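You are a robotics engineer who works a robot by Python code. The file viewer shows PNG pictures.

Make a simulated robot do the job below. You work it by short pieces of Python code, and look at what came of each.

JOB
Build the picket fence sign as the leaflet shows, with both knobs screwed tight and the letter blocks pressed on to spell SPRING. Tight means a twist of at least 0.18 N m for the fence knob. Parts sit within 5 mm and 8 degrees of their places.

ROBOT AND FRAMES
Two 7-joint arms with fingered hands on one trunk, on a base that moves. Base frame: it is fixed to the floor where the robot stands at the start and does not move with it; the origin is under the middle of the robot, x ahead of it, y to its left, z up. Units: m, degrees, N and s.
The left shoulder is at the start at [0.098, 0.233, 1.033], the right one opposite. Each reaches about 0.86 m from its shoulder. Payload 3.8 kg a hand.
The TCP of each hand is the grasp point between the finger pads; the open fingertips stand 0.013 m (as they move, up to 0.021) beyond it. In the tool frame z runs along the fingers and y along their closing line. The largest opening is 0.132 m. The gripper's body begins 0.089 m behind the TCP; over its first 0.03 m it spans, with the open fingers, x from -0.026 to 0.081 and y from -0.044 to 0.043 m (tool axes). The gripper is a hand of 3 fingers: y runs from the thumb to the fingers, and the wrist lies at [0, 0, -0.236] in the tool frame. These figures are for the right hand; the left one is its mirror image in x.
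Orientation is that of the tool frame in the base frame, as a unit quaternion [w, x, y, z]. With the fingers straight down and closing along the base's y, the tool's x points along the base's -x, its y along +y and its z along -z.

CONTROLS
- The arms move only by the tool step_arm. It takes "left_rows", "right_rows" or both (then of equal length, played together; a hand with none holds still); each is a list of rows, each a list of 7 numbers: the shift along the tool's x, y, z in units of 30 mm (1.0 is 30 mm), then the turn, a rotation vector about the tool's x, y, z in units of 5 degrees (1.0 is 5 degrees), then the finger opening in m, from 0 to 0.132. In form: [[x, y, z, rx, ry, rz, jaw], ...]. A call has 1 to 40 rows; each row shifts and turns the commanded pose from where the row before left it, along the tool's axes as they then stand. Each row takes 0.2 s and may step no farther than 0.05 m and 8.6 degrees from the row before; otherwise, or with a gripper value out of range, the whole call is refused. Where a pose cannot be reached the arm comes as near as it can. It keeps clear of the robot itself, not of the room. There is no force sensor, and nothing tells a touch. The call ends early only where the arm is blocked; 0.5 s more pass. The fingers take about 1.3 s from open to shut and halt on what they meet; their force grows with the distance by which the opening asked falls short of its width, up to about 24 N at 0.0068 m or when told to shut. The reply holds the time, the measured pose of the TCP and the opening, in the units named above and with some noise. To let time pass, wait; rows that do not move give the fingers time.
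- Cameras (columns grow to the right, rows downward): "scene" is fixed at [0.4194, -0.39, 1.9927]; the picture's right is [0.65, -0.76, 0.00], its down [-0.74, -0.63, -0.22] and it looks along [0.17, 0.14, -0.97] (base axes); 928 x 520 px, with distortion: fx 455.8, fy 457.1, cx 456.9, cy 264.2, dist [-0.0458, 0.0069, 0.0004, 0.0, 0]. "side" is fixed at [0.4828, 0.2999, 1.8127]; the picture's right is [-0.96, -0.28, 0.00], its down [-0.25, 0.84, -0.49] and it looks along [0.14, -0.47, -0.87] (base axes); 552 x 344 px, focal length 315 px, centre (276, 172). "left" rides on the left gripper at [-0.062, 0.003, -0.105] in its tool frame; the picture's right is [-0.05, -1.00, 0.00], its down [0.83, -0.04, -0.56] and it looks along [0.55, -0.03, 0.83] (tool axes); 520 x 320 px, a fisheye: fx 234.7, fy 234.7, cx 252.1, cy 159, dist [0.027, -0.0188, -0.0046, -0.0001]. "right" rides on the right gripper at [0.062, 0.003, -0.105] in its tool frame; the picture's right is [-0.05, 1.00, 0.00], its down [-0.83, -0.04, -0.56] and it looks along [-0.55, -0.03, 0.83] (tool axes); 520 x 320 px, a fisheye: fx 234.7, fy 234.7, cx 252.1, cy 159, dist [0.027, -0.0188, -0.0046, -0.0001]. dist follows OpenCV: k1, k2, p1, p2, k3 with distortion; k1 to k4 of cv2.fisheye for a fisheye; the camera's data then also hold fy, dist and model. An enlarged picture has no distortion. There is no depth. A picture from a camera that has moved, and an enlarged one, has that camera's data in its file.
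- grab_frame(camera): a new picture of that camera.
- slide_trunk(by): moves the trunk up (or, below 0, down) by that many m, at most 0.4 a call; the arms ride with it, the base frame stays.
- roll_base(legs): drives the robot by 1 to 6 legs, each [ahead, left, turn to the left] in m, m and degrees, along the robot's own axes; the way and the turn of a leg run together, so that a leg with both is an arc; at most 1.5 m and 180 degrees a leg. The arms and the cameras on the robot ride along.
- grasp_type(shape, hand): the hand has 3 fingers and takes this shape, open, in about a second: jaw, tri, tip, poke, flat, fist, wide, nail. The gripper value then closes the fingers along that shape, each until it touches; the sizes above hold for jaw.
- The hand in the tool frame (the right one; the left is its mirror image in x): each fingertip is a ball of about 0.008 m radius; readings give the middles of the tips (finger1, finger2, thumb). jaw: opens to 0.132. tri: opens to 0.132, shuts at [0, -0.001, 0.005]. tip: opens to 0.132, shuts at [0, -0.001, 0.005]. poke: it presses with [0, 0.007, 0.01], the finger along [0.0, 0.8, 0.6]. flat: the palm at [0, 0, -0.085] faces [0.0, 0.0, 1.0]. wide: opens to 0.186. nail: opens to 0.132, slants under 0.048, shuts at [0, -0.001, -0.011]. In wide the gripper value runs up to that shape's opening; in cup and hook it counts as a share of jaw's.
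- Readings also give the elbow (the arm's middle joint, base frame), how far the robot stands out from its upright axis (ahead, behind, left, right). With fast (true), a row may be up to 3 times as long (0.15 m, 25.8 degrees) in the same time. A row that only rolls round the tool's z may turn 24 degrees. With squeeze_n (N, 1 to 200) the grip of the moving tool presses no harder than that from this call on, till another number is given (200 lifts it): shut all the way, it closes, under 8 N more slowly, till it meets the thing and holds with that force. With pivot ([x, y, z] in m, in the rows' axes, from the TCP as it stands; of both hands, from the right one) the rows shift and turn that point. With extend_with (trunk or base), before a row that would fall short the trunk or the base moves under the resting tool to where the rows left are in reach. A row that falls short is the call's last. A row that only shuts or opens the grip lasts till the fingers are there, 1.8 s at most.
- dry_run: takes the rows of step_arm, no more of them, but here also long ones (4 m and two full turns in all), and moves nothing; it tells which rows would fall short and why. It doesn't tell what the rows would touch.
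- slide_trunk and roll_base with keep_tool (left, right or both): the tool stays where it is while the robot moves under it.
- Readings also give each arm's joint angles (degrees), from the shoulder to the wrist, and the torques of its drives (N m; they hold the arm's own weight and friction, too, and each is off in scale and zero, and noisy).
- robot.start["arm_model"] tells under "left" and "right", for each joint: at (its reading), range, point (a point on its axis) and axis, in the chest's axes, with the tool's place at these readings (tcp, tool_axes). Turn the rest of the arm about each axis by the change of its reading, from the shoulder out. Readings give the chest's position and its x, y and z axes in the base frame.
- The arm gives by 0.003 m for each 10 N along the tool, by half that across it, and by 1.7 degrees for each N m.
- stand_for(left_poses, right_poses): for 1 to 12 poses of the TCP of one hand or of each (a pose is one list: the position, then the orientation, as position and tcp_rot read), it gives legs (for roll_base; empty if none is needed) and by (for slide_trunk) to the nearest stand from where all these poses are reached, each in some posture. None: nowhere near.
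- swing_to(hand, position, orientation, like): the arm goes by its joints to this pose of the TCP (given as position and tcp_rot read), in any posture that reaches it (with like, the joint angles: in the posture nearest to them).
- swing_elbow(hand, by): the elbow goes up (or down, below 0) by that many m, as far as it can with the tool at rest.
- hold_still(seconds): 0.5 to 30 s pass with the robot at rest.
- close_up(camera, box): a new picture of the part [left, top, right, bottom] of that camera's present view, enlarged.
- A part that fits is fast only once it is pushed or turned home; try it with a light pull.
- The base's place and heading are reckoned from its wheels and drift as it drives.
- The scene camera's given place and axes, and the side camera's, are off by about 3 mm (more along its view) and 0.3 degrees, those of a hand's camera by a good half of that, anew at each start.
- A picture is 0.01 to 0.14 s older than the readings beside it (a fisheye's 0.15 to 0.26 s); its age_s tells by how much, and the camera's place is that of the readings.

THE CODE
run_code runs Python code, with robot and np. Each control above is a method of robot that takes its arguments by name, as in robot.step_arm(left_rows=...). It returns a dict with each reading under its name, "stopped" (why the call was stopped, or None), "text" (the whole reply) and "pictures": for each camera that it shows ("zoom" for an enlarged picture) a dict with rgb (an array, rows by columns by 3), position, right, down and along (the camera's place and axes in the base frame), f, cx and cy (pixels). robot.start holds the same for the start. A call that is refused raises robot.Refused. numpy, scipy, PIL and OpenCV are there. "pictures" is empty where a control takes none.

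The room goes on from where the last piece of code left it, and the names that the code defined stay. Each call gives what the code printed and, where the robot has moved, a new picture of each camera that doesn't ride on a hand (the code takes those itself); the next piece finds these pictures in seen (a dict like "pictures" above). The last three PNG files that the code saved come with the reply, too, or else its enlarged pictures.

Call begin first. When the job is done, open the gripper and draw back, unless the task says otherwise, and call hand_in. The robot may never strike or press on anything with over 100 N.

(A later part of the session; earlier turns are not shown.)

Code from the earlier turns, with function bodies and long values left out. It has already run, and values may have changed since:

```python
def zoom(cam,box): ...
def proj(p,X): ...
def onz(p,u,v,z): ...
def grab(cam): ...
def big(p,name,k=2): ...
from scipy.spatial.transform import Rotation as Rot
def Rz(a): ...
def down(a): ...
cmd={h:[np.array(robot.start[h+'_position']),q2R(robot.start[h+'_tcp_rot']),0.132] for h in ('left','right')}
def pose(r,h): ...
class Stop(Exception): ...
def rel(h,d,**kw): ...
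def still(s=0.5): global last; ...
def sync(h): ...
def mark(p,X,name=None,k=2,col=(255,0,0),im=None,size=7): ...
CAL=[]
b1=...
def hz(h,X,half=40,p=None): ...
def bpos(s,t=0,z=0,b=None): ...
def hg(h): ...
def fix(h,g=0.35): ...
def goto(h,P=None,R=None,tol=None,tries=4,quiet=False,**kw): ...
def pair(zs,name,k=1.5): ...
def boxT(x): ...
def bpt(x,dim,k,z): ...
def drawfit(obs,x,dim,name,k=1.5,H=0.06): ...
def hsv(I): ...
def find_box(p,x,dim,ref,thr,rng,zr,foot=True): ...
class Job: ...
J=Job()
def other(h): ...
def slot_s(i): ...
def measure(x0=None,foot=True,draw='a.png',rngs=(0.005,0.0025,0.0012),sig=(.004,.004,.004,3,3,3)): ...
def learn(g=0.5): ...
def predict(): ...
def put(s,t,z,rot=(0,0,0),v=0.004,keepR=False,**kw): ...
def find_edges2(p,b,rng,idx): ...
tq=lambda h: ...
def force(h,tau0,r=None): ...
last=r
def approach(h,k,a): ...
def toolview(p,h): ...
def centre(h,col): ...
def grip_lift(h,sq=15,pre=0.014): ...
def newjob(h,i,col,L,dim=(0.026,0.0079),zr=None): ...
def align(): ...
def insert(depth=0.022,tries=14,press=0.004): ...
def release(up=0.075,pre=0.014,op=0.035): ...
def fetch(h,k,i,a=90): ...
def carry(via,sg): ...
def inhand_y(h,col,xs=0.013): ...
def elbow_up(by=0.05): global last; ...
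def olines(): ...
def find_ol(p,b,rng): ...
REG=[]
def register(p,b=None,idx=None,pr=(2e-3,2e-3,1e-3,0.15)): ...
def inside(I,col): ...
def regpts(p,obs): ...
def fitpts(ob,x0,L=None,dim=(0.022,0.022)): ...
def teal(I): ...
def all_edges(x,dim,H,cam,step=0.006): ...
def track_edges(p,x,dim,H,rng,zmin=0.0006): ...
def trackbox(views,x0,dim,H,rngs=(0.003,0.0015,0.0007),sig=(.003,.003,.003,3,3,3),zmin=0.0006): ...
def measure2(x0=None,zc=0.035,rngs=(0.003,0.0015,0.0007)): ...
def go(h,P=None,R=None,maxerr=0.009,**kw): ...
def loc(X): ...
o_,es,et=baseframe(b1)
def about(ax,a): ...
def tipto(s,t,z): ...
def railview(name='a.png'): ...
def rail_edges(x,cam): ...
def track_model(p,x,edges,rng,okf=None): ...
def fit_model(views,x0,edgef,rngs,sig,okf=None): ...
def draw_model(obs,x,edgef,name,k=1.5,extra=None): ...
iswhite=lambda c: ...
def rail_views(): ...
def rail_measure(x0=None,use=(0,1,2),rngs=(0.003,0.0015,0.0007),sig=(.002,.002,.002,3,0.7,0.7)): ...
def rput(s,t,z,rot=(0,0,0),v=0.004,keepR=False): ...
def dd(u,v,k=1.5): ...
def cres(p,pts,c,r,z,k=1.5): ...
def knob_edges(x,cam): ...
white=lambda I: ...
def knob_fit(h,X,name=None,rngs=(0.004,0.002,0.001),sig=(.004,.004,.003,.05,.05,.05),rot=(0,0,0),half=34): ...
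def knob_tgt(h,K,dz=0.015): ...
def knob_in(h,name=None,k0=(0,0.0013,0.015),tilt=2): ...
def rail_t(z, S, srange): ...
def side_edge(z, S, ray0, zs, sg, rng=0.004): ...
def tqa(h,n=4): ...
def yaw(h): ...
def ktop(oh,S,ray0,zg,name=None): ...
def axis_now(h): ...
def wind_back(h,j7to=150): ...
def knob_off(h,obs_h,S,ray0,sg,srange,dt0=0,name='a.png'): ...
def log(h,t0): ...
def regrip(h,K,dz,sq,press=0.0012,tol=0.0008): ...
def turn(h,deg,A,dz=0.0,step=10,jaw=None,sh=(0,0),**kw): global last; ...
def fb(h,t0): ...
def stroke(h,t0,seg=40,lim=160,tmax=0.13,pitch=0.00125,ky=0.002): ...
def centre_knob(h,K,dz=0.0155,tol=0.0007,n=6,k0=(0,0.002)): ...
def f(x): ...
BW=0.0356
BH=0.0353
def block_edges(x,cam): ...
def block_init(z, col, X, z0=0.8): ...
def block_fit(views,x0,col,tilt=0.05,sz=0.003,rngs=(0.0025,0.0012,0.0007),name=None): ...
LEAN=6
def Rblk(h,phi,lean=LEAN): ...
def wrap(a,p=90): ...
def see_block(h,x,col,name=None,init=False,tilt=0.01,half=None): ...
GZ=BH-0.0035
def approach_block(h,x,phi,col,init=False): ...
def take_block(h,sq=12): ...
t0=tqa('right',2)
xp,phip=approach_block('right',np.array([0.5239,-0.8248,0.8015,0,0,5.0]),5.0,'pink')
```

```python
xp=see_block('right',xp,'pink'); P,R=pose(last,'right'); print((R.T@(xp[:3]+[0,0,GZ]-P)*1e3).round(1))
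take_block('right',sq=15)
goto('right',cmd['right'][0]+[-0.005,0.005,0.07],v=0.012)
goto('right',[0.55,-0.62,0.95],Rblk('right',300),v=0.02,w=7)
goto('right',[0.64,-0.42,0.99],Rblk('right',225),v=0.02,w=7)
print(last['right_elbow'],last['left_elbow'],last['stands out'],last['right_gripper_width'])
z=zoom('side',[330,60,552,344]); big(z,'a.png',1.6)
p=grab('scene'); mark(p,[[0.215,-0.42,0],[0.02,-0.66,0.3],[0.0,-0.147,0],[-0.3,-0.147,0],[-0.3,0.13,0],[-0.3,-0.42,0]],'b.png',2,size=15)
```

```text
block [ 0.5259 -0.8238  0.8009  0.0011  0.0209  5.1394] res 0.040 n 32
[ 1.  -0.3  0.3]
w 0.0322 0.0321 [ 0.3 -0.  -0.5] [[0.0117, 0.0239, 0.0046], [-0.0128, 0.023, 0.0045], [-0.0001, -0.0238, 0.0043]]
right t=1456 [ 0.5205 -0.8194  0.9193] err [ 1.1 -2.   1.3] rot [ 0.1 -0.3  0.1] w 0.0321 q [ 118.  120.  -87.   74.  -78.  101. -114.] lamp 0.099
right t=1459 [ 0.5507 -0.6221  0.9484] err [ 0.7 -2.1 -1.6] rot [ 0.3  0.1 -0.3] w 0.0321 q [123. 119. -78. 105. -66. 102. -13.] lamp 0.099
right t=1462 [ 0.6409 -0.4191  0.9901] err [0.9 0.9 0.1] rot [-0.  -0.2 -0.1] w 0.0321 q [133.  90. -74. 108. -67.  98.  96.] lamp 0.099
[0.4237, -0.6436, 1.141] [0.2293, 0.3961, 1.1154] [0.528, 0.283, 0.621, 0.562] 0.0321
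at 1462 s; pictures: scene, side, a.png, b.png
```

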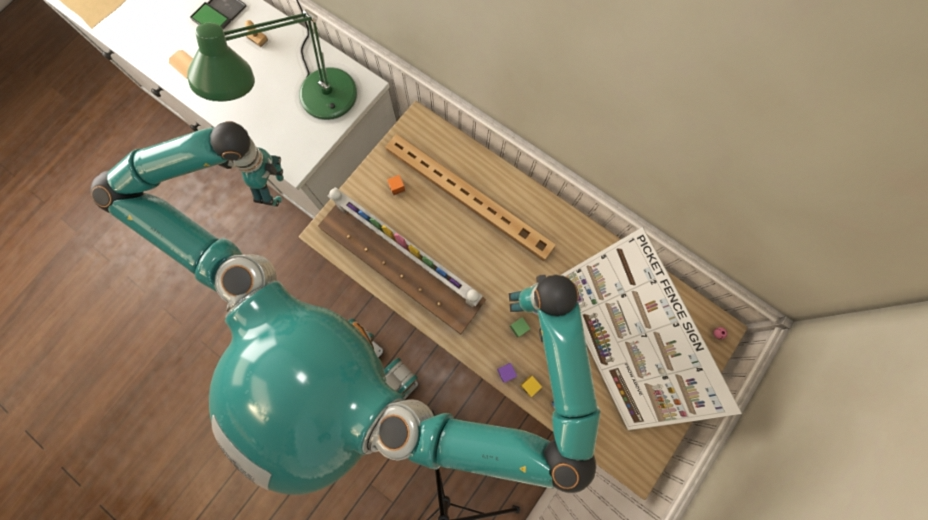

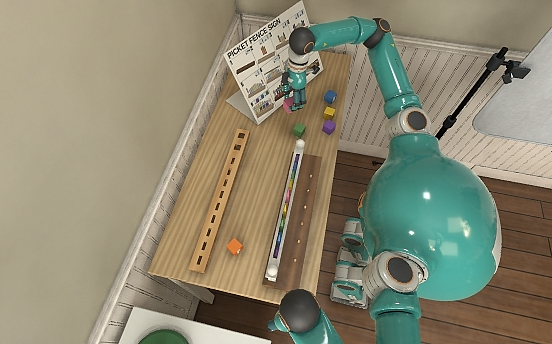

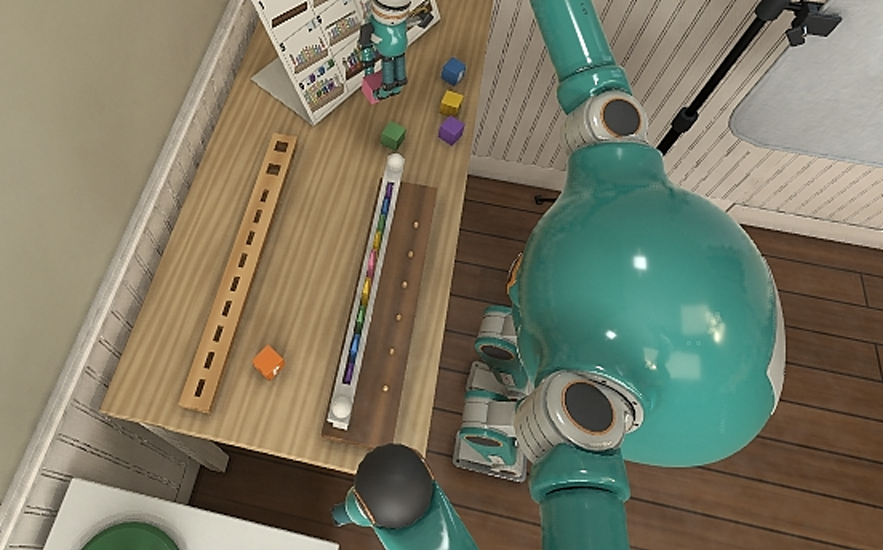

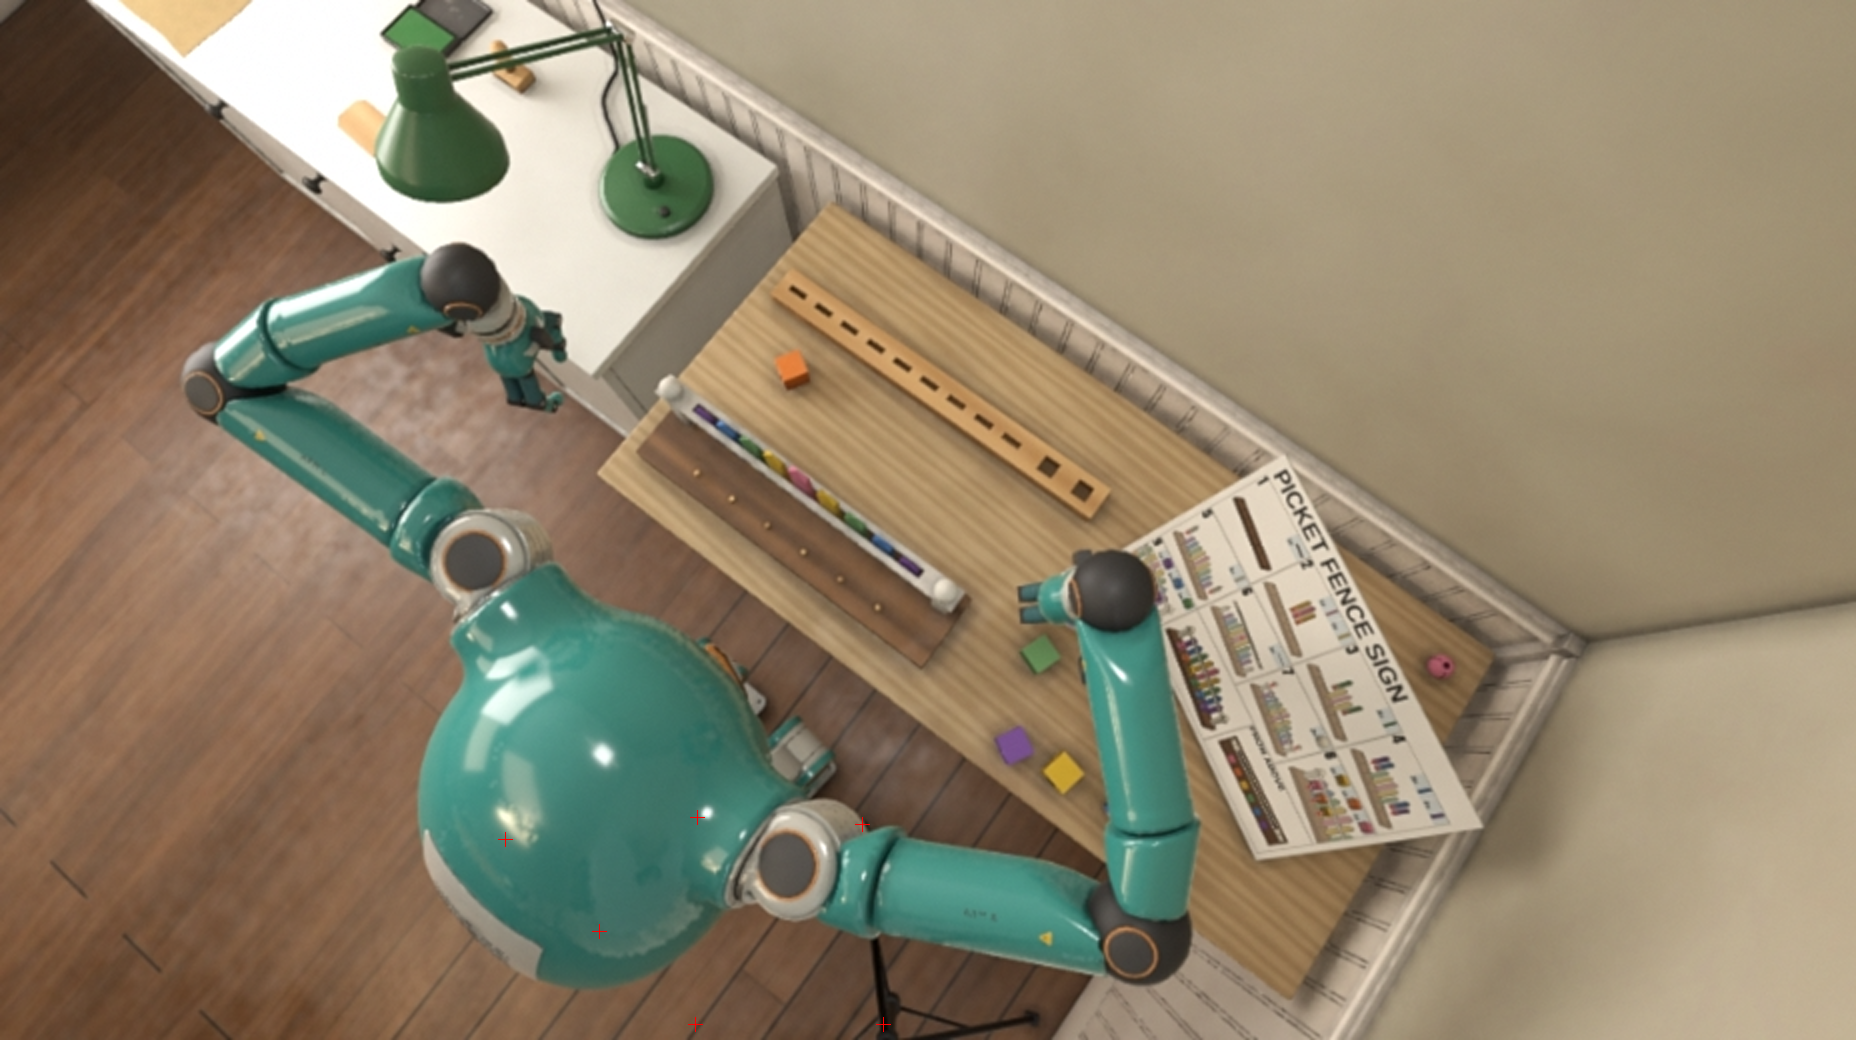

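```python
last=robot.roll_base(legs=[[-0.17,0.06,0]]); print(last['stopped'],last['robot x, y, heading']); still(0.5); sync('left'); sync('right')
print(pose(last,'right')[0],pose(last,'left')[0],last['right_gripper_width'])
PEG_S=[-0.15,-0.09,-0.03,0.03,0.09,0.15]; PEG_T=-0.055
for s_ in PEG_S:
    print(s_,go('right',bpos(s_,PEG_T,GZ),Rblk('right',183.3),dry=True,v=0.04,w=8)[:200])
```

```text
None [-0.0039, -0.0887, 0.1]
[ 0.475  -0.3581  0.9899] [0.293  0.2909 0.9598] 0.0321
-0.15 every row is in reach
right fingertips at the last pose, as now bent (base frame): [[0.485, 0.079, 0.857], [0.509, 0.08, 0.859], [0.5, 0.033, 0.859]]
-0.09 every row is in reach
right fingertips at the last pose, as now bent (base frame): [[0.489, 0.019, 0.857], [0.513, 0.02, 0.86], [0.503, -0.027, 0.859]]
-0.03 every row is in reach
right fingertips at the last pose, as now bent (base frame): [[0.492, -0.041, 0.857], [0.516, -0.04, 0.86], [0.507, -0.087, 0.86]]
0.03 every row is in reach
right fingertips at the last pose, as now bent (base frame): [[0.496, -0.101, 0.857], [0.52, -0.1, 0.86], [0.51, -0.147, 0.86]]
0.09 every row is in reach
right fingertips at the last pose, as now bent (base frame): [[0.499, -0.161, 0.857], [0.523, -0.159, 0.86], [0.514, -0.207, 0.86]]
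0.15 every row is in reach
right fingertips at the last pose, as now bent (base frame): [[0.503, -0.221, 0.858], [0.527, -0.219, 0.86], [0.517, -0.267, 0.86]]
at 1465 s; pictures: scene, side
```

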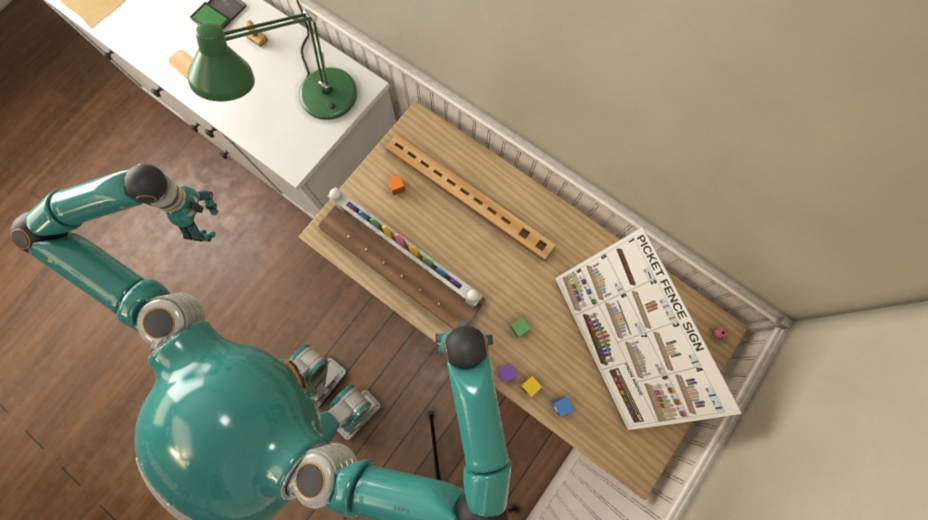

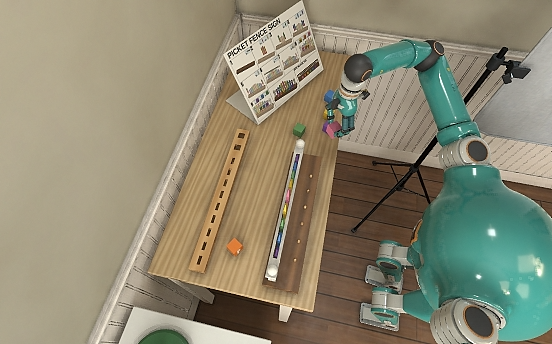

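```python
RP=Rblk('right',183.3)
goto('right',[0.45,-0.22,0.94],RP,v=0.02,w=6)
goto('right',bpos(-0.15,-0.115,0.06),RP,v=0.02)
def Robs(h,az,tilt):
    u=np.array([np.cos(np.radians(az)),np.sin(np.radians(az)),0]); ax=np.cross([0,0,-1.],-u)
    return Rot.from_rotvec(ax*np.radians(tilt)).as_matrix()@down(az-180 if h=='right' else az)
goto('left',[0.38,0.24,0.90],Robs('left',115,15),v=0.015,w=4,jaw=0.07)
pr=hg('right'); pl=hg('left')
PG=[bpos(s_,PEG_T,0.012) for s_ in PEG_S]
mark(pr,PG,'a.png'); mark(pl,PG,'b.png')
zr=hz('right',bpos(-0.15,PEG_T,0.0),70); zl=hz('left',bpos(-0.14,PEG_T,0.006),30); pair([zr,zl],'c.png')
```

```text
right t=1467 [ 0.4526 -0.2194  0.9415] err [2.6 0.6 1.5] rot [-0.2 -0.1 -0.3] w 0.0321 q [136.  70. -79. 118. -72.  90. 164.] lamp 0.184
right t=1471 [0.4361 0.0537 0.8891] err [-1.9  0.9 -2.6] rot [-0.1 -0.3  0.3] w 0.0321 q [ 155.   21. -102.   86.  -59.   70.  173.] lamp 0.183
left t=1474 [0.3781 0.242  0.8994] err [-1.9  2.  -0.6] rot [ 0.2  0.1 -0. ] w 0.0696 q [121. 121. -80. 131. -64.  77.  62.] lamp 0.113
at 1473 s; pictures: scene, side, a.png, b.png, c.png
```

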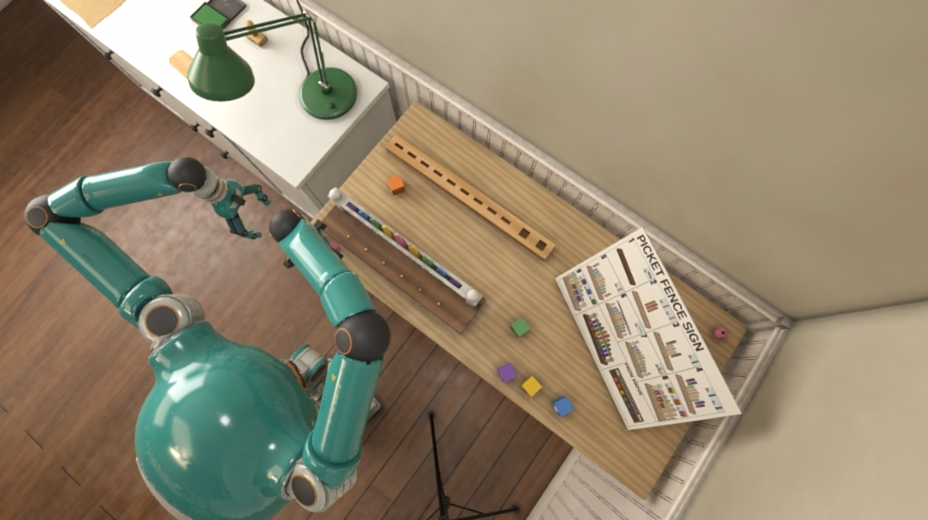

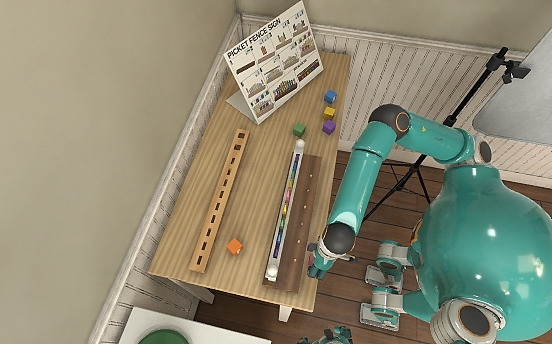

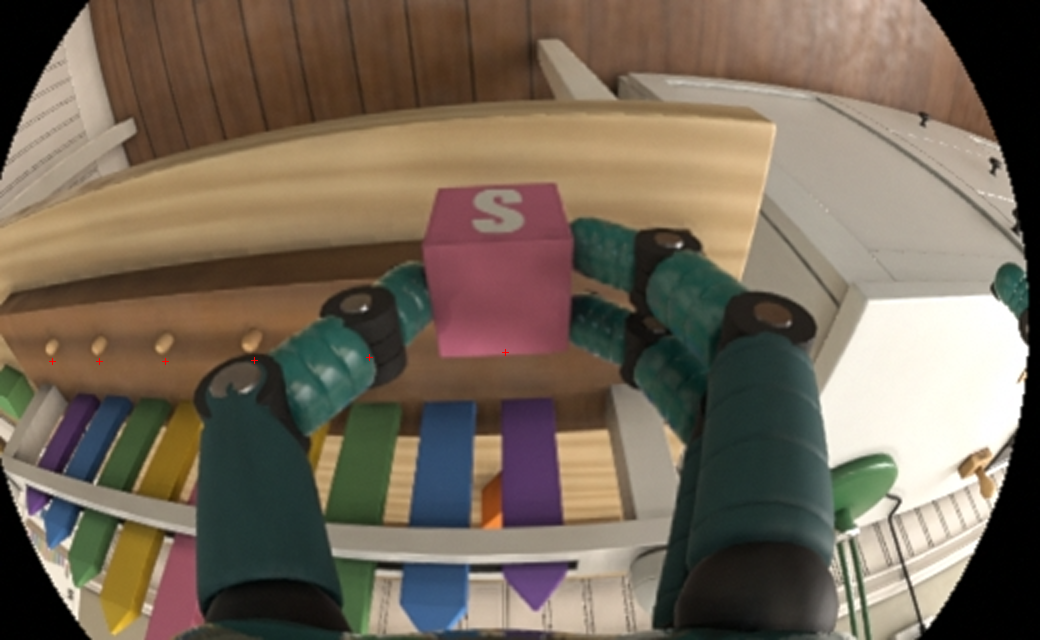

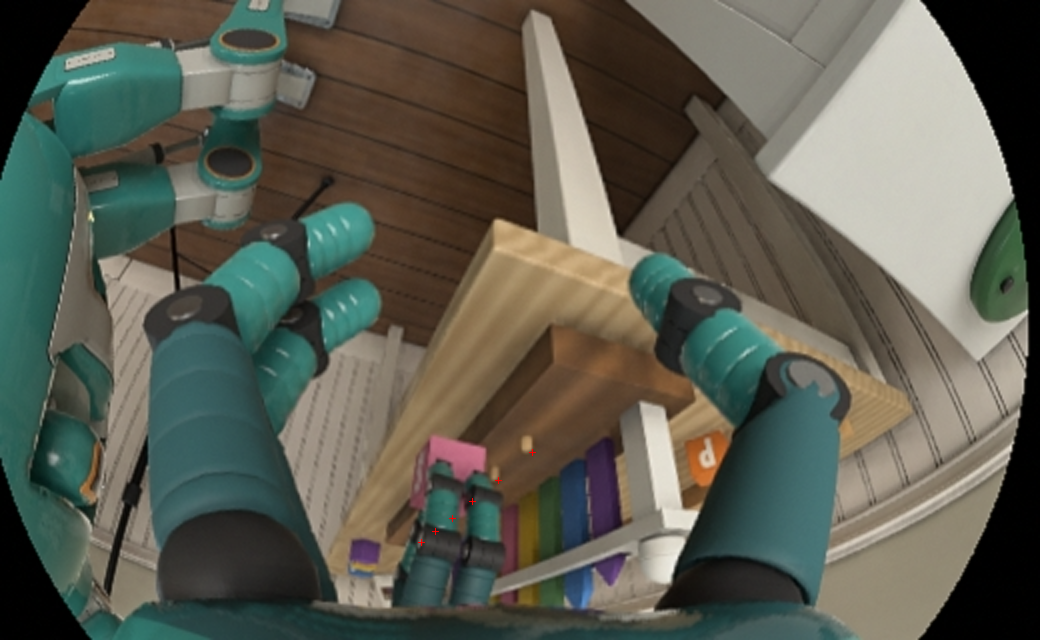

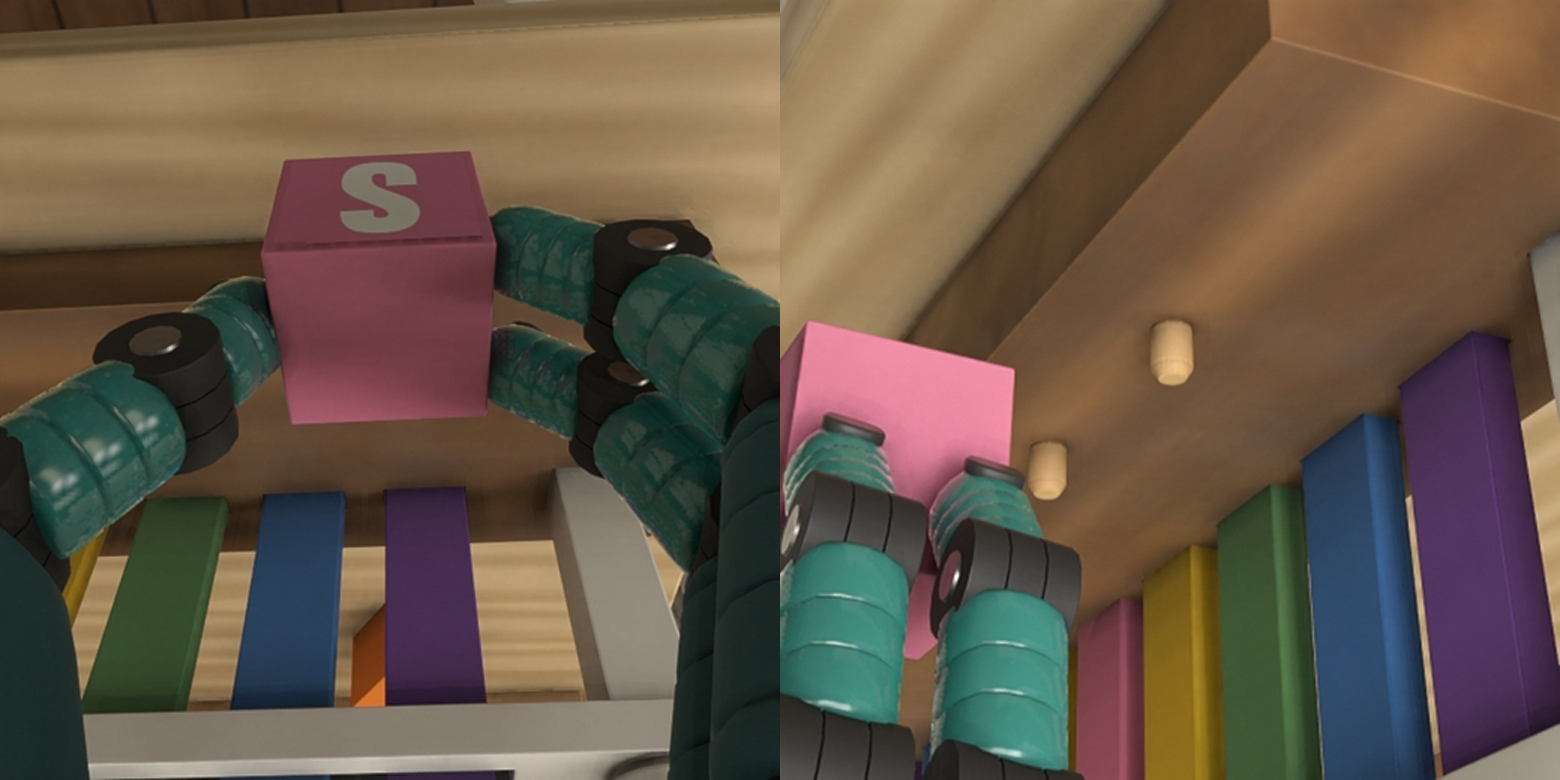

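```python
zb=0.8317
Cn=onz(zl,*dd(491,40),zb); Fe=onz(zl,*dd(210,358),zb); Le=onz(zl,*dd(779,121),zb)
print(loc(Cn),loc(Fe),loc(Le))
p1=onz(zl,*dd(392,332),zb); p2=onz(zl,*dd(269,452),zb); print(loc(p1),loc(p2),np.linalg.norm(p1-p2))
for h_ in (0.010,0.012,0.014): print(h_,loc(onz(zl,*dd(392,374),zb+h_)))
print('dia',np.linalg.norm(onz(zl,*dd(370,335),zb)-onz(zl,*dd(414,335),zb)))
pk=onz(zl,*dd(619,386),zb); pk2=onz(zl,*dd(691,331),zb); print('purple foot',loc(pk),loc(pk2))
z6=hz('left',bpos(-0.15,-0.061,0.006),12); big(z6,'a.png',1.5)
```

```text
[-0.2372 -0.0843  0.    ] [-0.1203 -0.0836  0.    ] [-0.2369 -0.0314  0.    ]
[-0.1452 -0.0558  0.    ] [-0.0838 -0.0553  0.    ] 0.06146017476976289
0.01 [-0.1477 -0.0573  0.01  ]
0.012 [-0.1515 -0.0592  0.012 ]
0.014 [-0.1552 -0.0611  0.014 ]
dia 0.008504701692023659
purple foot [-0.1432 -0.0035  0.    ] [-0.1695 -0.0037  0.    ]
at 1473 s; pictures: a.png
```

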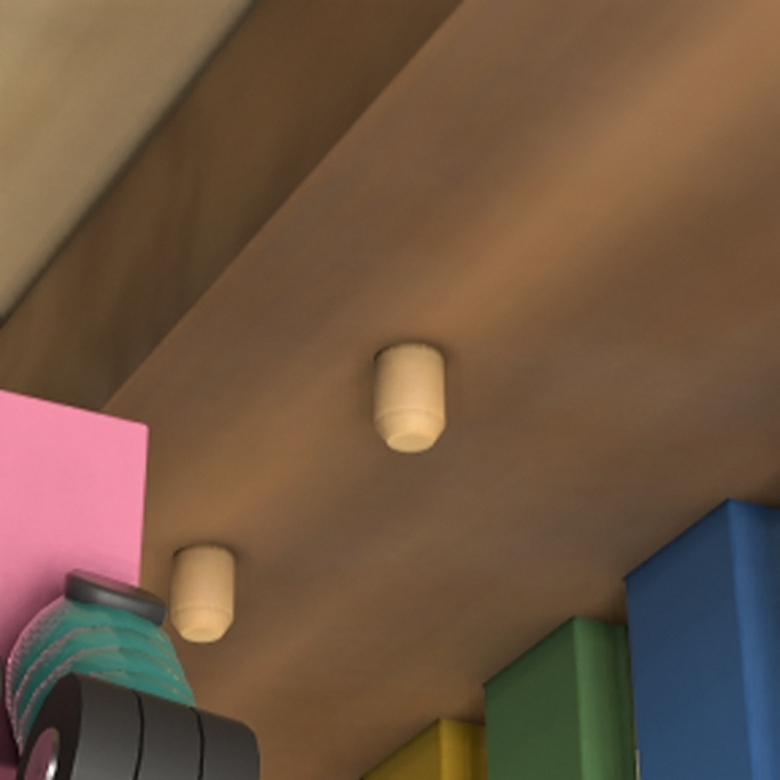

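```python
print(type(REG),len(REG),type(CAL),len(CAL))
def info(v):
    return (v['rgb'].shape,np.round(v['position'],3),round(v['f']),'b' in v) if isinstance(v,dict) and 'rgb' in v else (type(v),len(v))
for c in (REG,CAL):
    it=c.items() if isinstance(c,dict) else enumerate(c)
    for k,v in it: print(k,info(v))
```

```text
<class 'list'> 44 <class 'list'> 52
0 ((520, 520, 3), array([-0.099,  0.046,  0.297]), 574, True)
1 ((520, 520, 3), array([-0.098,  0.046,  0.297]), 617, True)
2 ((520, 520, 3), array([0.25 , 0.029, 0.293]), 584, True)
3 ((520, 520, 3), array([0.251, 0.029, 0.294]), 621, True)
4 ((520, 520, 3), array([0.251, 0.029, 0.294]), 598, True)
5 ((520, 520, 3), array([ 0.214, -0.006,  0.202]), 557, True)
6 ((520, 520, 3), array([ 0.214, -0.006,  0.202]), 613, True)
7 ((520, 520, 3), array([ 0.215, -0.006,  0.202]), 610, True)
8 ((520, 520, 3), array([ 0.189, -0.053,  0.203]), 520, True)
9 ((520, 520, 3), array([ 0.189, -0.053,  0.203]), 595, True)
10 ((520, 520, 3), array([ 0.137, -0.106,  0.204]), 609, True)
11 ((520, 520, 3), array([ 0.201, -0.042,  0.203]), 562, True)
12 ((520, 520, 3), array([ 0.201, -0.042,  0.203]), 602, True)
13 ((520, 520, 3), array([0.198, 0.043, 0.204]), 544, True)
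14 ((520, 520, 3), array([0.198, 0.043, 0.204]), 599, True)
15 ((520, 520, 3), array([ 0.251, -0.007,  0.166]), 628, True)
16 ((520, 520, 3), array([ 0.251, -0.007,  0.166]), 629, True)
17 ((520, 520, 3), array([ 0.252, -0.007,  0.167]), 556, True)
18 ((520, 520, 3), array([ 0.21 , -0.042,  0.216]), 546, True)
19 ((520, 520, 3), array([ 0.21 , -0.042,  0.216]), 596, True)
20 ((520, 520, 3), array([ 0.211, -0.042,  0.217]), 578, True)
21 ((520, 520, 3), array([ 0.193, -0.005,  0.254]), 595, True)
22 ((520, 520, 3), array([ 0.193, -0.005,  0.255]), 637, True)
23 ((520, 520, 3), array([ 0.193, -0.005,  0.255]), 574, True)
24 ((520, 520, 3), array([-0.062,  0.006,  0.204]), 545, True)
25 ((520, 520, 3), array([-0.062,  0.006,  0.204]), 607, True)
26 ((520, 520, 3), array([-0.062,  0.006,  0.204]), 628, True)
27 ((520, 520, 3), array([-0.046,  0.051,  0.206]), 508, True)
28 ((520, 520, 3), array([-0.046,  0.05 ,  0.205]), 611, True)
29 ((520, 520, 3), array([-0.046,  0.05 ,  0.204]), 601, True)
30 ((520, 520, 3), array([0.001, 0.071, 0.206]), 554, True)
31 ((520, 520, 3), array([0.001, 0.071, 0.205]), 589, True)
32 ((520, 520, 3), array([-0.038, -0.038,  0.205]), 520, True)
33 ((520, 520, 3), array([-0.038, -0.038,  0.206]), 584, True)
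34 ((520, 520, 3), array([-0.038, -0.038,  0.207]), 552, True)
35 ((520, 520, 3), array([-0.005, -0.051,  0.204]), 516, True)
36 ((520, 520, 3), array([-0.005, -0.052,  0.205]), 568, True)
37 ((520, 520, 3), array([-0.057,  0.007,  0.174]), 546, True)
38 ((520, 520, 3), array([-0.057,  0.007,  0.174]), 601, True)
39 ((520, 520, 3), array([-0.064, -0.029,  0.217]), 561, True)
40 ((520, 520, 3), array([-0.065, -0.029,  0.217]), 603, True)
41 ((520, 520, 3), array([-0.091,  0.009,  0.255]), 545, True)
42 ((520, 520, 3), array([-0.09 ,  0.008,  0.255]), 611, True)
43 ((520, 520, 3), array([-0.09 ,  0.008,  0.255]), 632, True)
0 ((520, 520, 3), array([0.601, 0.01 , 1.125]), 574, False)
1 ((520, 520, 3), array([0.601, 0.01 , 1.125]), 617, False)
2 ((520, 520, 3), array([ 0.607, -0.336,  1.126]), 584, False)
3 ((520, 520, 3), array([ 0.607, -0.336,  1.126]), 621, False)
4 ((520, 520, 3), array([ 0.607, -0.336,  1.126]), 598, False)
5 ((520, 520, 3), array([ 0.569, -0.301,  1.033]), 557, False)
6 ((520, 520, 3), array([ 0.569, -0.301,  1.033]), 613, False)
7 ((520, 520, 3), array([ 0.569, -0.301,  1.033]), 610, False)
8 ((520, 520, 3), array([ 0.523, -0.281,  1.036]), 360, False)
9 ((520, 520, 3), array([ 0.523, -0.281,  1.036]), 520, False)
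10 ((520, 520, 3), array([ 0.523, -0.281,  1.036]), 595, False)
11 ((520, 520, 3), array([ 0.467, -0.236,  1.037]), 121, False)
12 ((520, 520, 3), array([ 0.467, -0.236,  1.037]), 382, False)
13 ((520, 520, 3), array([ 0.467, -0.236,  1.037]), 609, False)
14 ((520, 520, 3), array([ 0.534, -0.291,  1.036]), 444, False)
15 ((520, 520, 3), array([ 0.534, -0.291,  1.036]), 562, False)
16 ((520, 520, 3), array([ 0.534, -0.291,  1.036]), 602, False)
17 ((520, 520, 3), array([ 0.615, -0.282,  1.036]), 407, False)
18 ((520, 520, 3), array([ 0.615, -0.282,  1.036]), 544, False)
19 ((520, 520, 3), array([ 0.615, -0.282,  1.036]), 599, False)
20 ((520, 520, 3), array([ 0.571, -0.34 ,  0.998]), 628, False)
21 ((520, 520, 3), array([ 0.571, -0.34 ,  0.998]), 629, False)
22 ((520, 520, 3), array([ 0.571, -0.34 ,  0.998]), 556, False)
23 ((520, 520, 3), array([ 0.534, -0.3  ,  1.049]), 546, False)
24 ((520, 520, 3), array([ 0.534, -0.3  ,  1.049]), 596, False)
25 ((520, 520, 3), array([ 0.534, -0.3  ,  1.049]), 578, False)
26 ((520, 520, 3), array([ 0.57 , -0.279,  1.087]), 595, False)
27 ((520, 520, 3), array([ 0.57 , -0.279,  1.087]), 637, False)
28 ((520, 520, 3), array([ 0.57 , -0.279,  1.087]), 574, False)
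29 ((520, 520, 3), array([ 0.563, -0.029,  1.033]), 545, False)
30 ((520, 520, 3), array([ 0.563, -0.029,  1.033]), 607, False)
31 ((520, 520, 3), array([ 0.563, -0.029,  1.033]), 628, False)
32 ((520, 520, 3), array([ 0.608, -0.04 ,  1.034]), 508, False)
33 ((520, 520, 3), array([ 0.608, -0.04 ,  1.034]), 611, False)
34 ((520, 520, 3), array([ 0.608, -0.04 ,  1.034]), 601, False)
35 ((520, 520, 3), array([ 0.632, -0.087,  1.032]), 554, False)
36 ((520, 520, 3), array([ 0.632, -0.087,  1.032]), 589, False)
37 ((520, 520, 3), array([ 0.632, -0.087,  1.032]), 454, False)
38 ((520, 520, 3), array([ 0.521, -0.055,  1.035]), 520, False)
39 ((520, 520, 3), array([ 0.521, -0.055,  1.035]), 584, False)
40 ((520, 520, 3), array([ 0.521, -0.055,  1.035]), 552, False)
41 ((520, 520, 3), array([ 0.508, -0.089,  1.034]), 516, False)
42 ((520, 520, 3), array([ 0.508, -0.089,  1.034]), 568, False)
43 ((520, 520, 3), array([ 0.508, -0.089,  1.034]), 443, False)
44 ((520, 520, 3), array([ 0.564, -0.033,  1.002]), 546, False)
45 ((520, 520, 3), array([ 0.564, -0.033,  1.002]), 601, False)
46 ((520, 520, 3), array([ 0.529, -0.027,  1.046]), 496, False)
47 ((520, 520, 3), array([ 0.529, -0.027,  1.046]), 561, False)
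48 ((520, 520, 3), array([ 0.529, -0.027,  1.046]), 603, False)
49 ((520, 520, 3), array([ 0.564, -0.   ,  1.083]), 545, False)
50 ((520, 520, 3), array([ 0.564, -0.   ,  1.083]), 611, False)
51 ((520, 520, 3), array([ 0.564, -0.   ,  1.083]), 632, False)
at 1473 s; pictures: none, as the robot has not moved
```

```python
PR=0.004
def peg_edges(c,cam,r=PR,zs=(0.002,0.004,0.006),arc=True):
    d=cam[:2]-c[:2]; az=np.arctan2(d[1],d[0]); rho=np.linalg.norm(d); E=[]
    if rho<0.03: return E
    lim=np.arccos(r/rho)
    for sg in (-1,1):
        a=az+sg*lim
        for z in zs: E.append((np.array([c[0]+r*np.cos(a),c[1]+r*np.sin(a),z]),np.array([0,0,1.])))
    if arc:
        for a in az+np.array([-0.5,0,0.5]): E.append((np.array([c[0]+r*np.cos(a),c[1]+r*np.sin(a),0]),np.array([-np.sin(a),np.cos(a),0])))
    return E
res={}
for s_ in PEG_S:
    c=np.array([s_,-0.055,0]); V=[v for v in REG if 20<proj(v,c)[0,0]<500 and 20<proj(v,c)[0,1]<500 and np.linalg.norm(v['position'][:2]-c[:2])>0.06]
    if not V: print(s_,'none'); continue
    x,obs,m=fit_model(V,[*c,0,0,0],lambda x,cam: peg_edges(np.zeros(3),cam-x[:3],arc=False),(0.002,0.0012,0.0007),(.003,.003,.00005,.001,.001,.001),None)
    print(s_,(x[:3]*1e3).round(2),len(V),sum(len(e) for _,e in obs),round(m,3)); res[s_]=(x,obs)
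x,obs=res[0.09] if 0.09 in res else list(res.values())[0]
draw_model([(dict(p,e=[]),e) for p,e in obs[:2]],x,lambda x,cam: peg_edges(np.zeros(3),cam-x[:3]),'a.png')
```

```text
-0.15 [-152.1   -56.38    0.  ] 14 71 0.006
-0.09 [-90.43 -56.2   -0.  ] 19 95 0.038
-0.03 [-30.11 -56.22   0.  ] 22 119 0.014
0.03 [ 30.19 -56.28  -0.  ] 34 180 0.069
0.09 [ 90.6 -56.3   0. ] 33 165 0.101
0.15 [150.85 -56.29   0.  ] 16 89 0.086
at 1473 s; pictures: a.png
```

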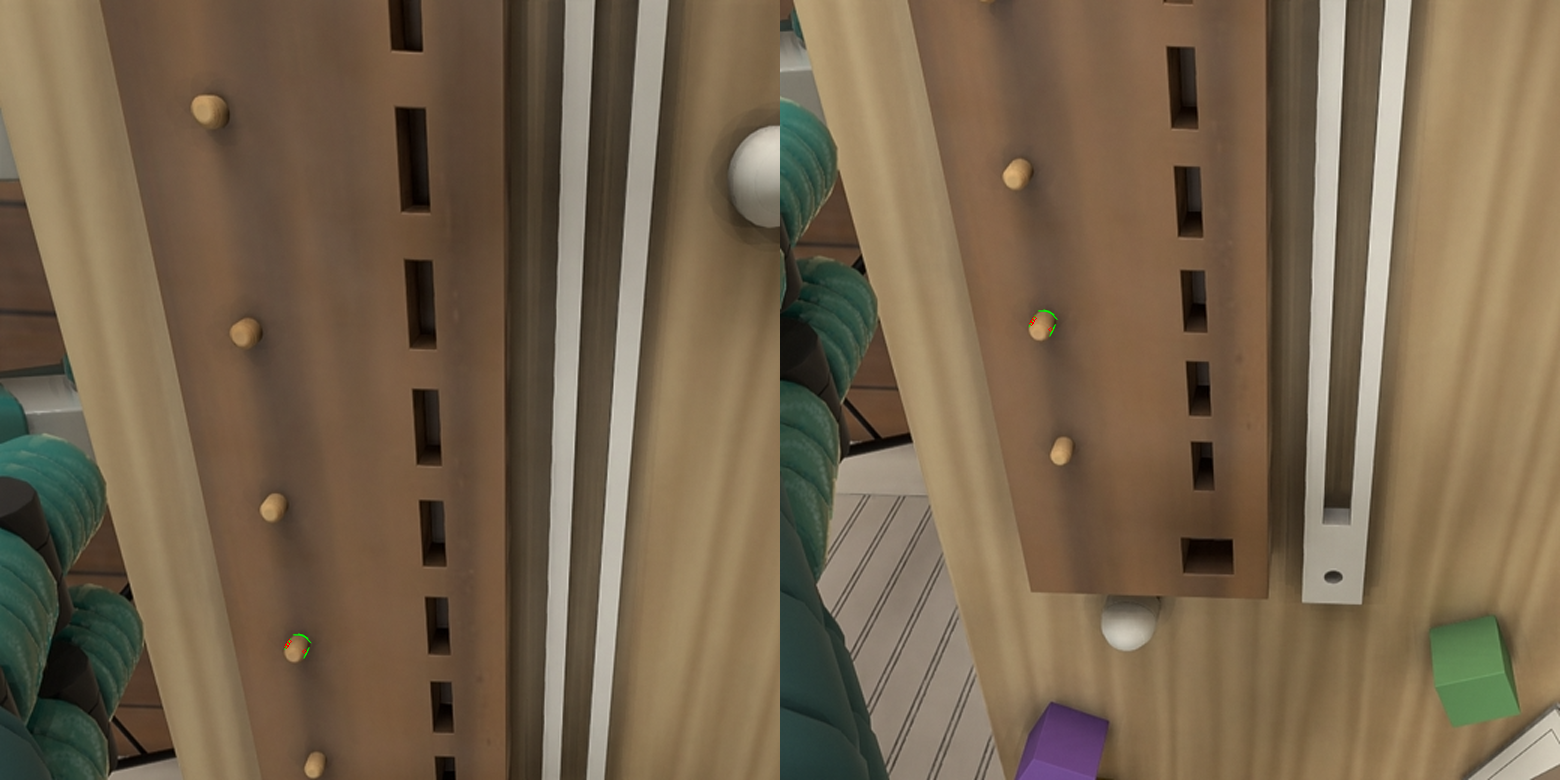

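```python
PEG_S=[-0.15075,-0.09045,-0.03015,0.03015,0.09045,0.15075]; PEG_T=-0.0562; FE=-0.0832
print(J.dim,[round(slot_s(i),4) for i in range(11)])
ONPEG=[]   # indices of pegs that carry a block
def hidden(m,cam,boxes):
    for o,R in boxes:
        a=R.T@(cam-o)-[0,0,BH/2]; d=R.T@(m-cam); hw=np.array([BW,BW,BH])/2+0.003
        with np.errstate(divide='ignore',invalid='ignore'):
            t1=(-hw-a)/d; t2=(hw-a)/d
        if np.nanmax(np.minimum(t1,t2))<min(1,np.nanmin(np.maximum(t1,t2))): return True
    return False
def base_edges_f(held=None):
    def f(x,cam):
        o,R=boxT(x); c=R.T@(cam-o); E=[]
        for s in np.arange(-0.235,0.236,0.012): E.append((np.array([s,FE,0]),np.array([1.,0,0])))
        for sg in (-1,1):
            for t in np.arange(-0.078,-0.02,0.01): E.append((np.array([sg*0.241,t,0]),np.array([0,1.,0])))
        for i,s in enumerate(PEG_S):
            if i not in ONPEG: E+=peg_edges(np.array([s,PEG_T,0]),c)
        for i in range(1,10):
            s=slot_s(i)
            for u in (-0.007,0,0.007): E.append((np.array([s+u,-0.0042,0]),np.array([1.,0,0])))
            for sg in (-1,1):
                if sg*(c[0]-s-sg*0.013)<0.002:
                    for z in (0.005,0.012): E.append((np.array([s+sg*0.0129,-0.0035,z]),np.array([0,0,1.])))
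        boxes=[(np.array([PEG_S[i],PEG_T,0]),np.eye(3)) for i in ONPEG]
        if held is not None:
            oh,Rh=boxT(held); boxes.append((R.T@(oh-o),R.T@Rh))
        return [(m,d) for m,d in E if not hidden(m,c,boxes)]
    return f
BX={h:np.array([b1[0],b1[1],b1[2],0,0,b1[3]-90]) for h in ('left','right')}
BX['left'][:3]+=0.0035*es-0.001*et+[0,0,0.001]; BX['right'][:3]+=-0.006*et
def base_fit(h,views,held=None,rngs=(0.003,0.0015,0.0008),name=None,sig=(.003,.003,.002,.002,.002,.4)):
    f=base_edges_f(held); x,obs,m=fit_model(views,BX[h]*[1,1,1,0,0,1],f,rngs,sig,None)
    if name: draw_model(obs,x,f,name)
    return x,obs,m
goto('right',bpos(PEG_S[0],PEG_T-0.006,GZ+0.03),RP,v=0.01)
def held_guess(h):
    P,R=pose(last,h); return P+R@KIN[h]
KIN={'right':RP.T@[0,0,-GZ]}
zr=hz('right',held_guess('right')+[0,0,0.018],85)
xb,obs,m=fit_model([zr],[*held_guess('right'),0,0,3.3],block_edges,(0.003,0.0015,0.0007),(.003,.003,.003,2,2,3),lambda I: bool(inside(I[None],'pink')[0]))
print('block',xb,m); draw_model(obs,xb,block_edges,'b.png')
x,obs,m=base_fit('right',[zr],xb,rngs=(0.005,0.003,0.0015,0.0008),name='a.png'); print('base',x,m,len(obs[0][1]))
```

```text
(0.022, 0.022) [np.float64(-0.2142), np.float64(-0.161), np.float64(-0.1208), np.float64(-0.0805), np.float64(-0.0403), np.float64(0.0), np.float64(0.0403), np.float64(0.0805), np.float64(0.1208), np.float64(0.161), np.float64(0.2142)]
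right t=1476 [0.4897 0.0577 0.8919] err [-1.   1.1 -1.6] rot [-0.3  0.  -0.1] w 0.0321 q [ 152.   19. -102.   72.  -59.   74.  163.] lamp 0.113
block [ 0.4865  0.0576  0.8597 -0.8292 -0.3491  2.2311] 0.01987349589792162
base [  0.5542  -0.0934   0.8304  -0.0001   0.     -87.1794] 0.06664843984365108 42
at 1475 s; pictures: scene, side, b.png, a.png
```

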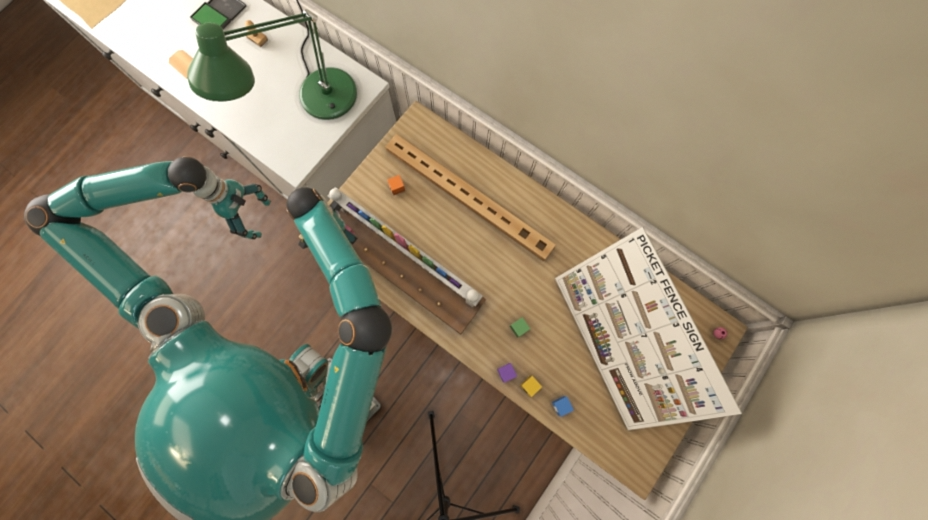

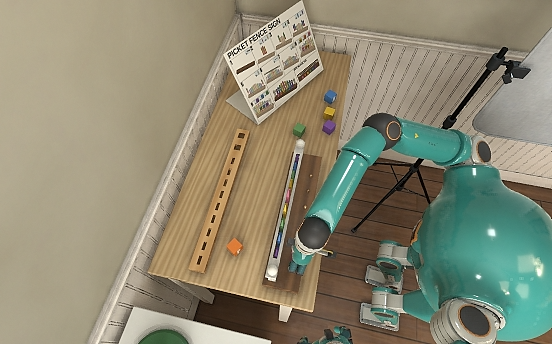

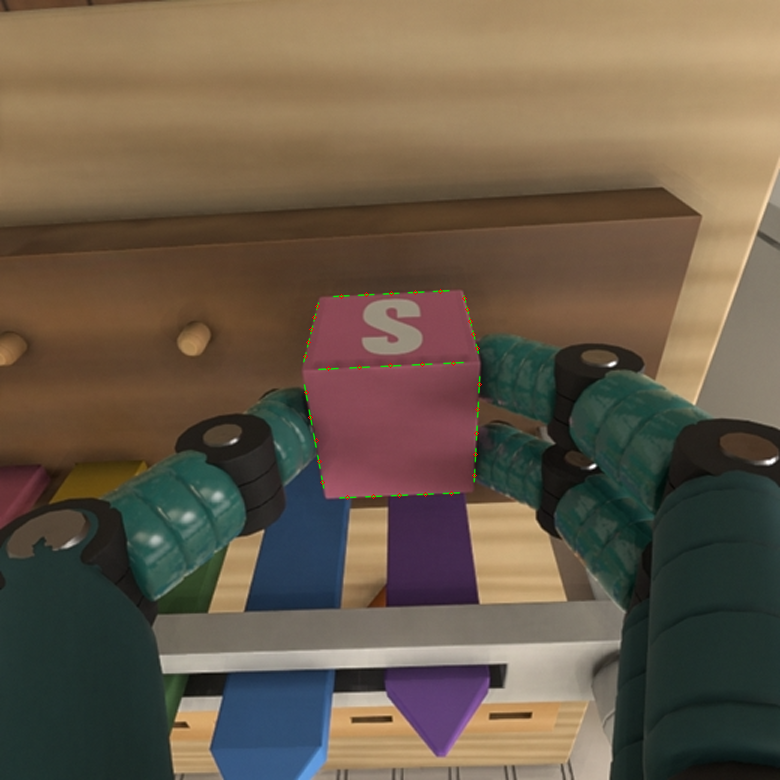

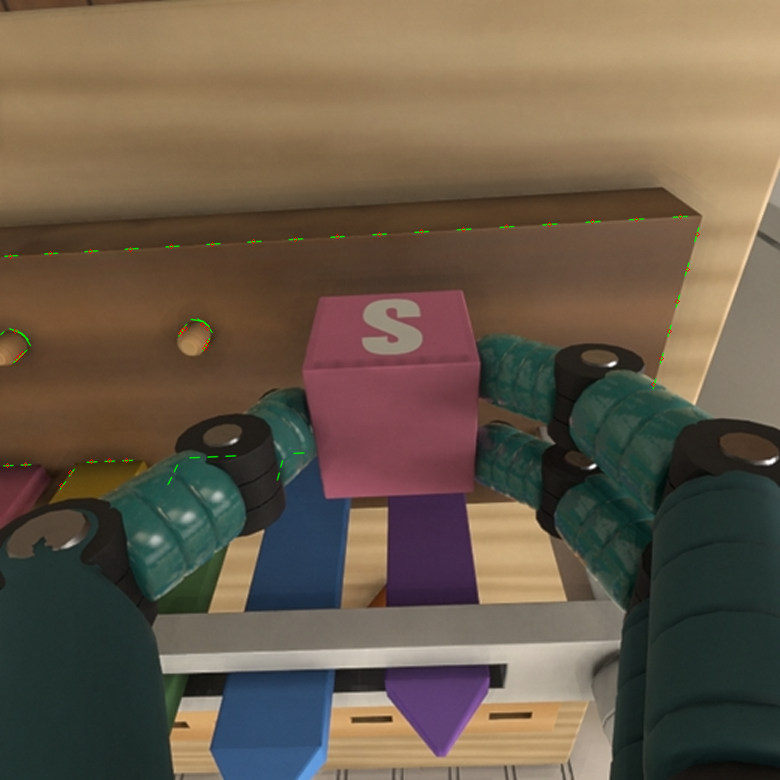

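```python
def toloc(p,x):
    o,R=boxT(x); return dict(p,position=R.T@(p['position']-o),right=R.T@p['right'],down=R.T@p['down'],along=R.T@p['along'])
def x2loc(xb,x):
    o,R=boxT(x); ob,Rb_=boxT(xb); Rl=R.T@Rb_; k=round(np.degrees(np.arctan2(Rl[1,0],Rl[0,0]))/90); Rl=Rl@Rz(-90*k)
    return np.r_[R.T@(ob-o),np.degrees(Rot.from_matrix(Rl).as_rotvec())]
def loc2x(l,x):
    o,R=boxT(x); ol,Rl=boxT(l); Rw=R@Rl@Rz(90); return np.r_[o+R@ol,np.degrees(Rot.from_matrix(Rw).as_rotvec())]
def okcol(col): return None if col=='orange' else (lambda I: bool(inside(I[None],col)[0]))
def meas(h,i,col,oh=None,first=False,pic=True):
    g=held_guess(h); z=hz(h,g+[0,0,0.018],85)
    xb,ob,mb=fit_model([z],[*g,0,0,3],block_edges,(0.003,0.0015,0.0007),(.003,.003,.003,2,2,3),okcol(col))
    x,o2,m2=base_fit(h,[z],xb,rngs=(0.005,0.003,0.0015,0.0008) if first else (0.003,0.0015,0.0008))
    if len(ob[0][1])<16 or len(o2[0][1])<18 or mb>0.15 or m2>0.2:
        draw_model(ob,xb,block_edges,'a.png'); draw_model(o2,x,base_edges_f(xb),'b.png'); print(len(ob[0][1]),len(o2[0][1]),mb,m2); raise Stop('bad fit')
    BX[h]=x; P,R=pose(last,h); KIN[h]=R.T@(xb[:3]-P); l=x2loc(xb,x); tg=np.array([PEG_S[i],PEG_T,0,0,0,0]); k=np.array([1e3,1e3,1e3,1,1,1])
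    print(' own  ',((l-tg)*k).round(1),'n',len(ob[0][1]),len(o2[0][1]),'res %.2f %.2f'%(mb,m2))
    if pic: draw_model(o2,x,base_edges_f(xb),'b.png',k=1.3)
    if oh:
        o,R=boxT(BX[oh]); zo_=hz(oh,o+R@[PEG_S[i],PEG_T,0.012],42)
        x3,o3,m3=base_fit(oh,[zo_],loc2x(l,BX[oh]),rngs=(0.004,0.002,0.001,0.0007) if first else (0.002,0.001,0.0007)); BX[oh]=x3
        l2,o4,m4=fit_model([toloc(z,x),toloc(zo_,x3)],l,block_edges,(0.002,0.001,0.0006),(.003,.003,.003,2,2,3),okcol(col))
        print(' both ',((l2-tg)*k).round(1),'n',[len(e) for _,e in o4],len(o3[0][1]),'res %.2f %.2f'%(m4,m3))
        if pic: draw_model(o4,l2,block_edges,'a.png'); draw_model(o3,x3,base_edges_f(loc2x(l2,x3)),'c.png',k=1.3)
        if len(o4[1][1])>8 and len(o3[0][1])>12 and m4<0.15 and m3<0.2: l=l2
    return l-tg
def correct(h,e,zt,rot=True,g=0.9,v=0.004):
    o,R=boxT(BX[h]); foot=cmd[h][0]+cmd[h][1]@KIN[h]
    Q=Rot.from_rotvec(-R@np.radians(e[3:])*(0.9 if rot else 0)).as_matrix(); Rn=Q@cmd[h][1]
    foot=foot+R@np.array([-e[0]*g,-e[1]*g,zt-e[2]]); go(h,foot-Rn@KIN[h],Rn,v=v,quiet=True); still(0.5)
e=meas('right',0,'pink','left',first=True)
```

```text
own   [-3.4 -4.  29.2  0.4 -0.9 -0.7] n 35 42 res 0.03 0.06
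 both  [-3.3 -3.4 27.6  1.  -1.1 -0.5] n [25, 29] 98 res 0.10 0.06
at 1475 s; pictures: b.png, a.png, c.png
```

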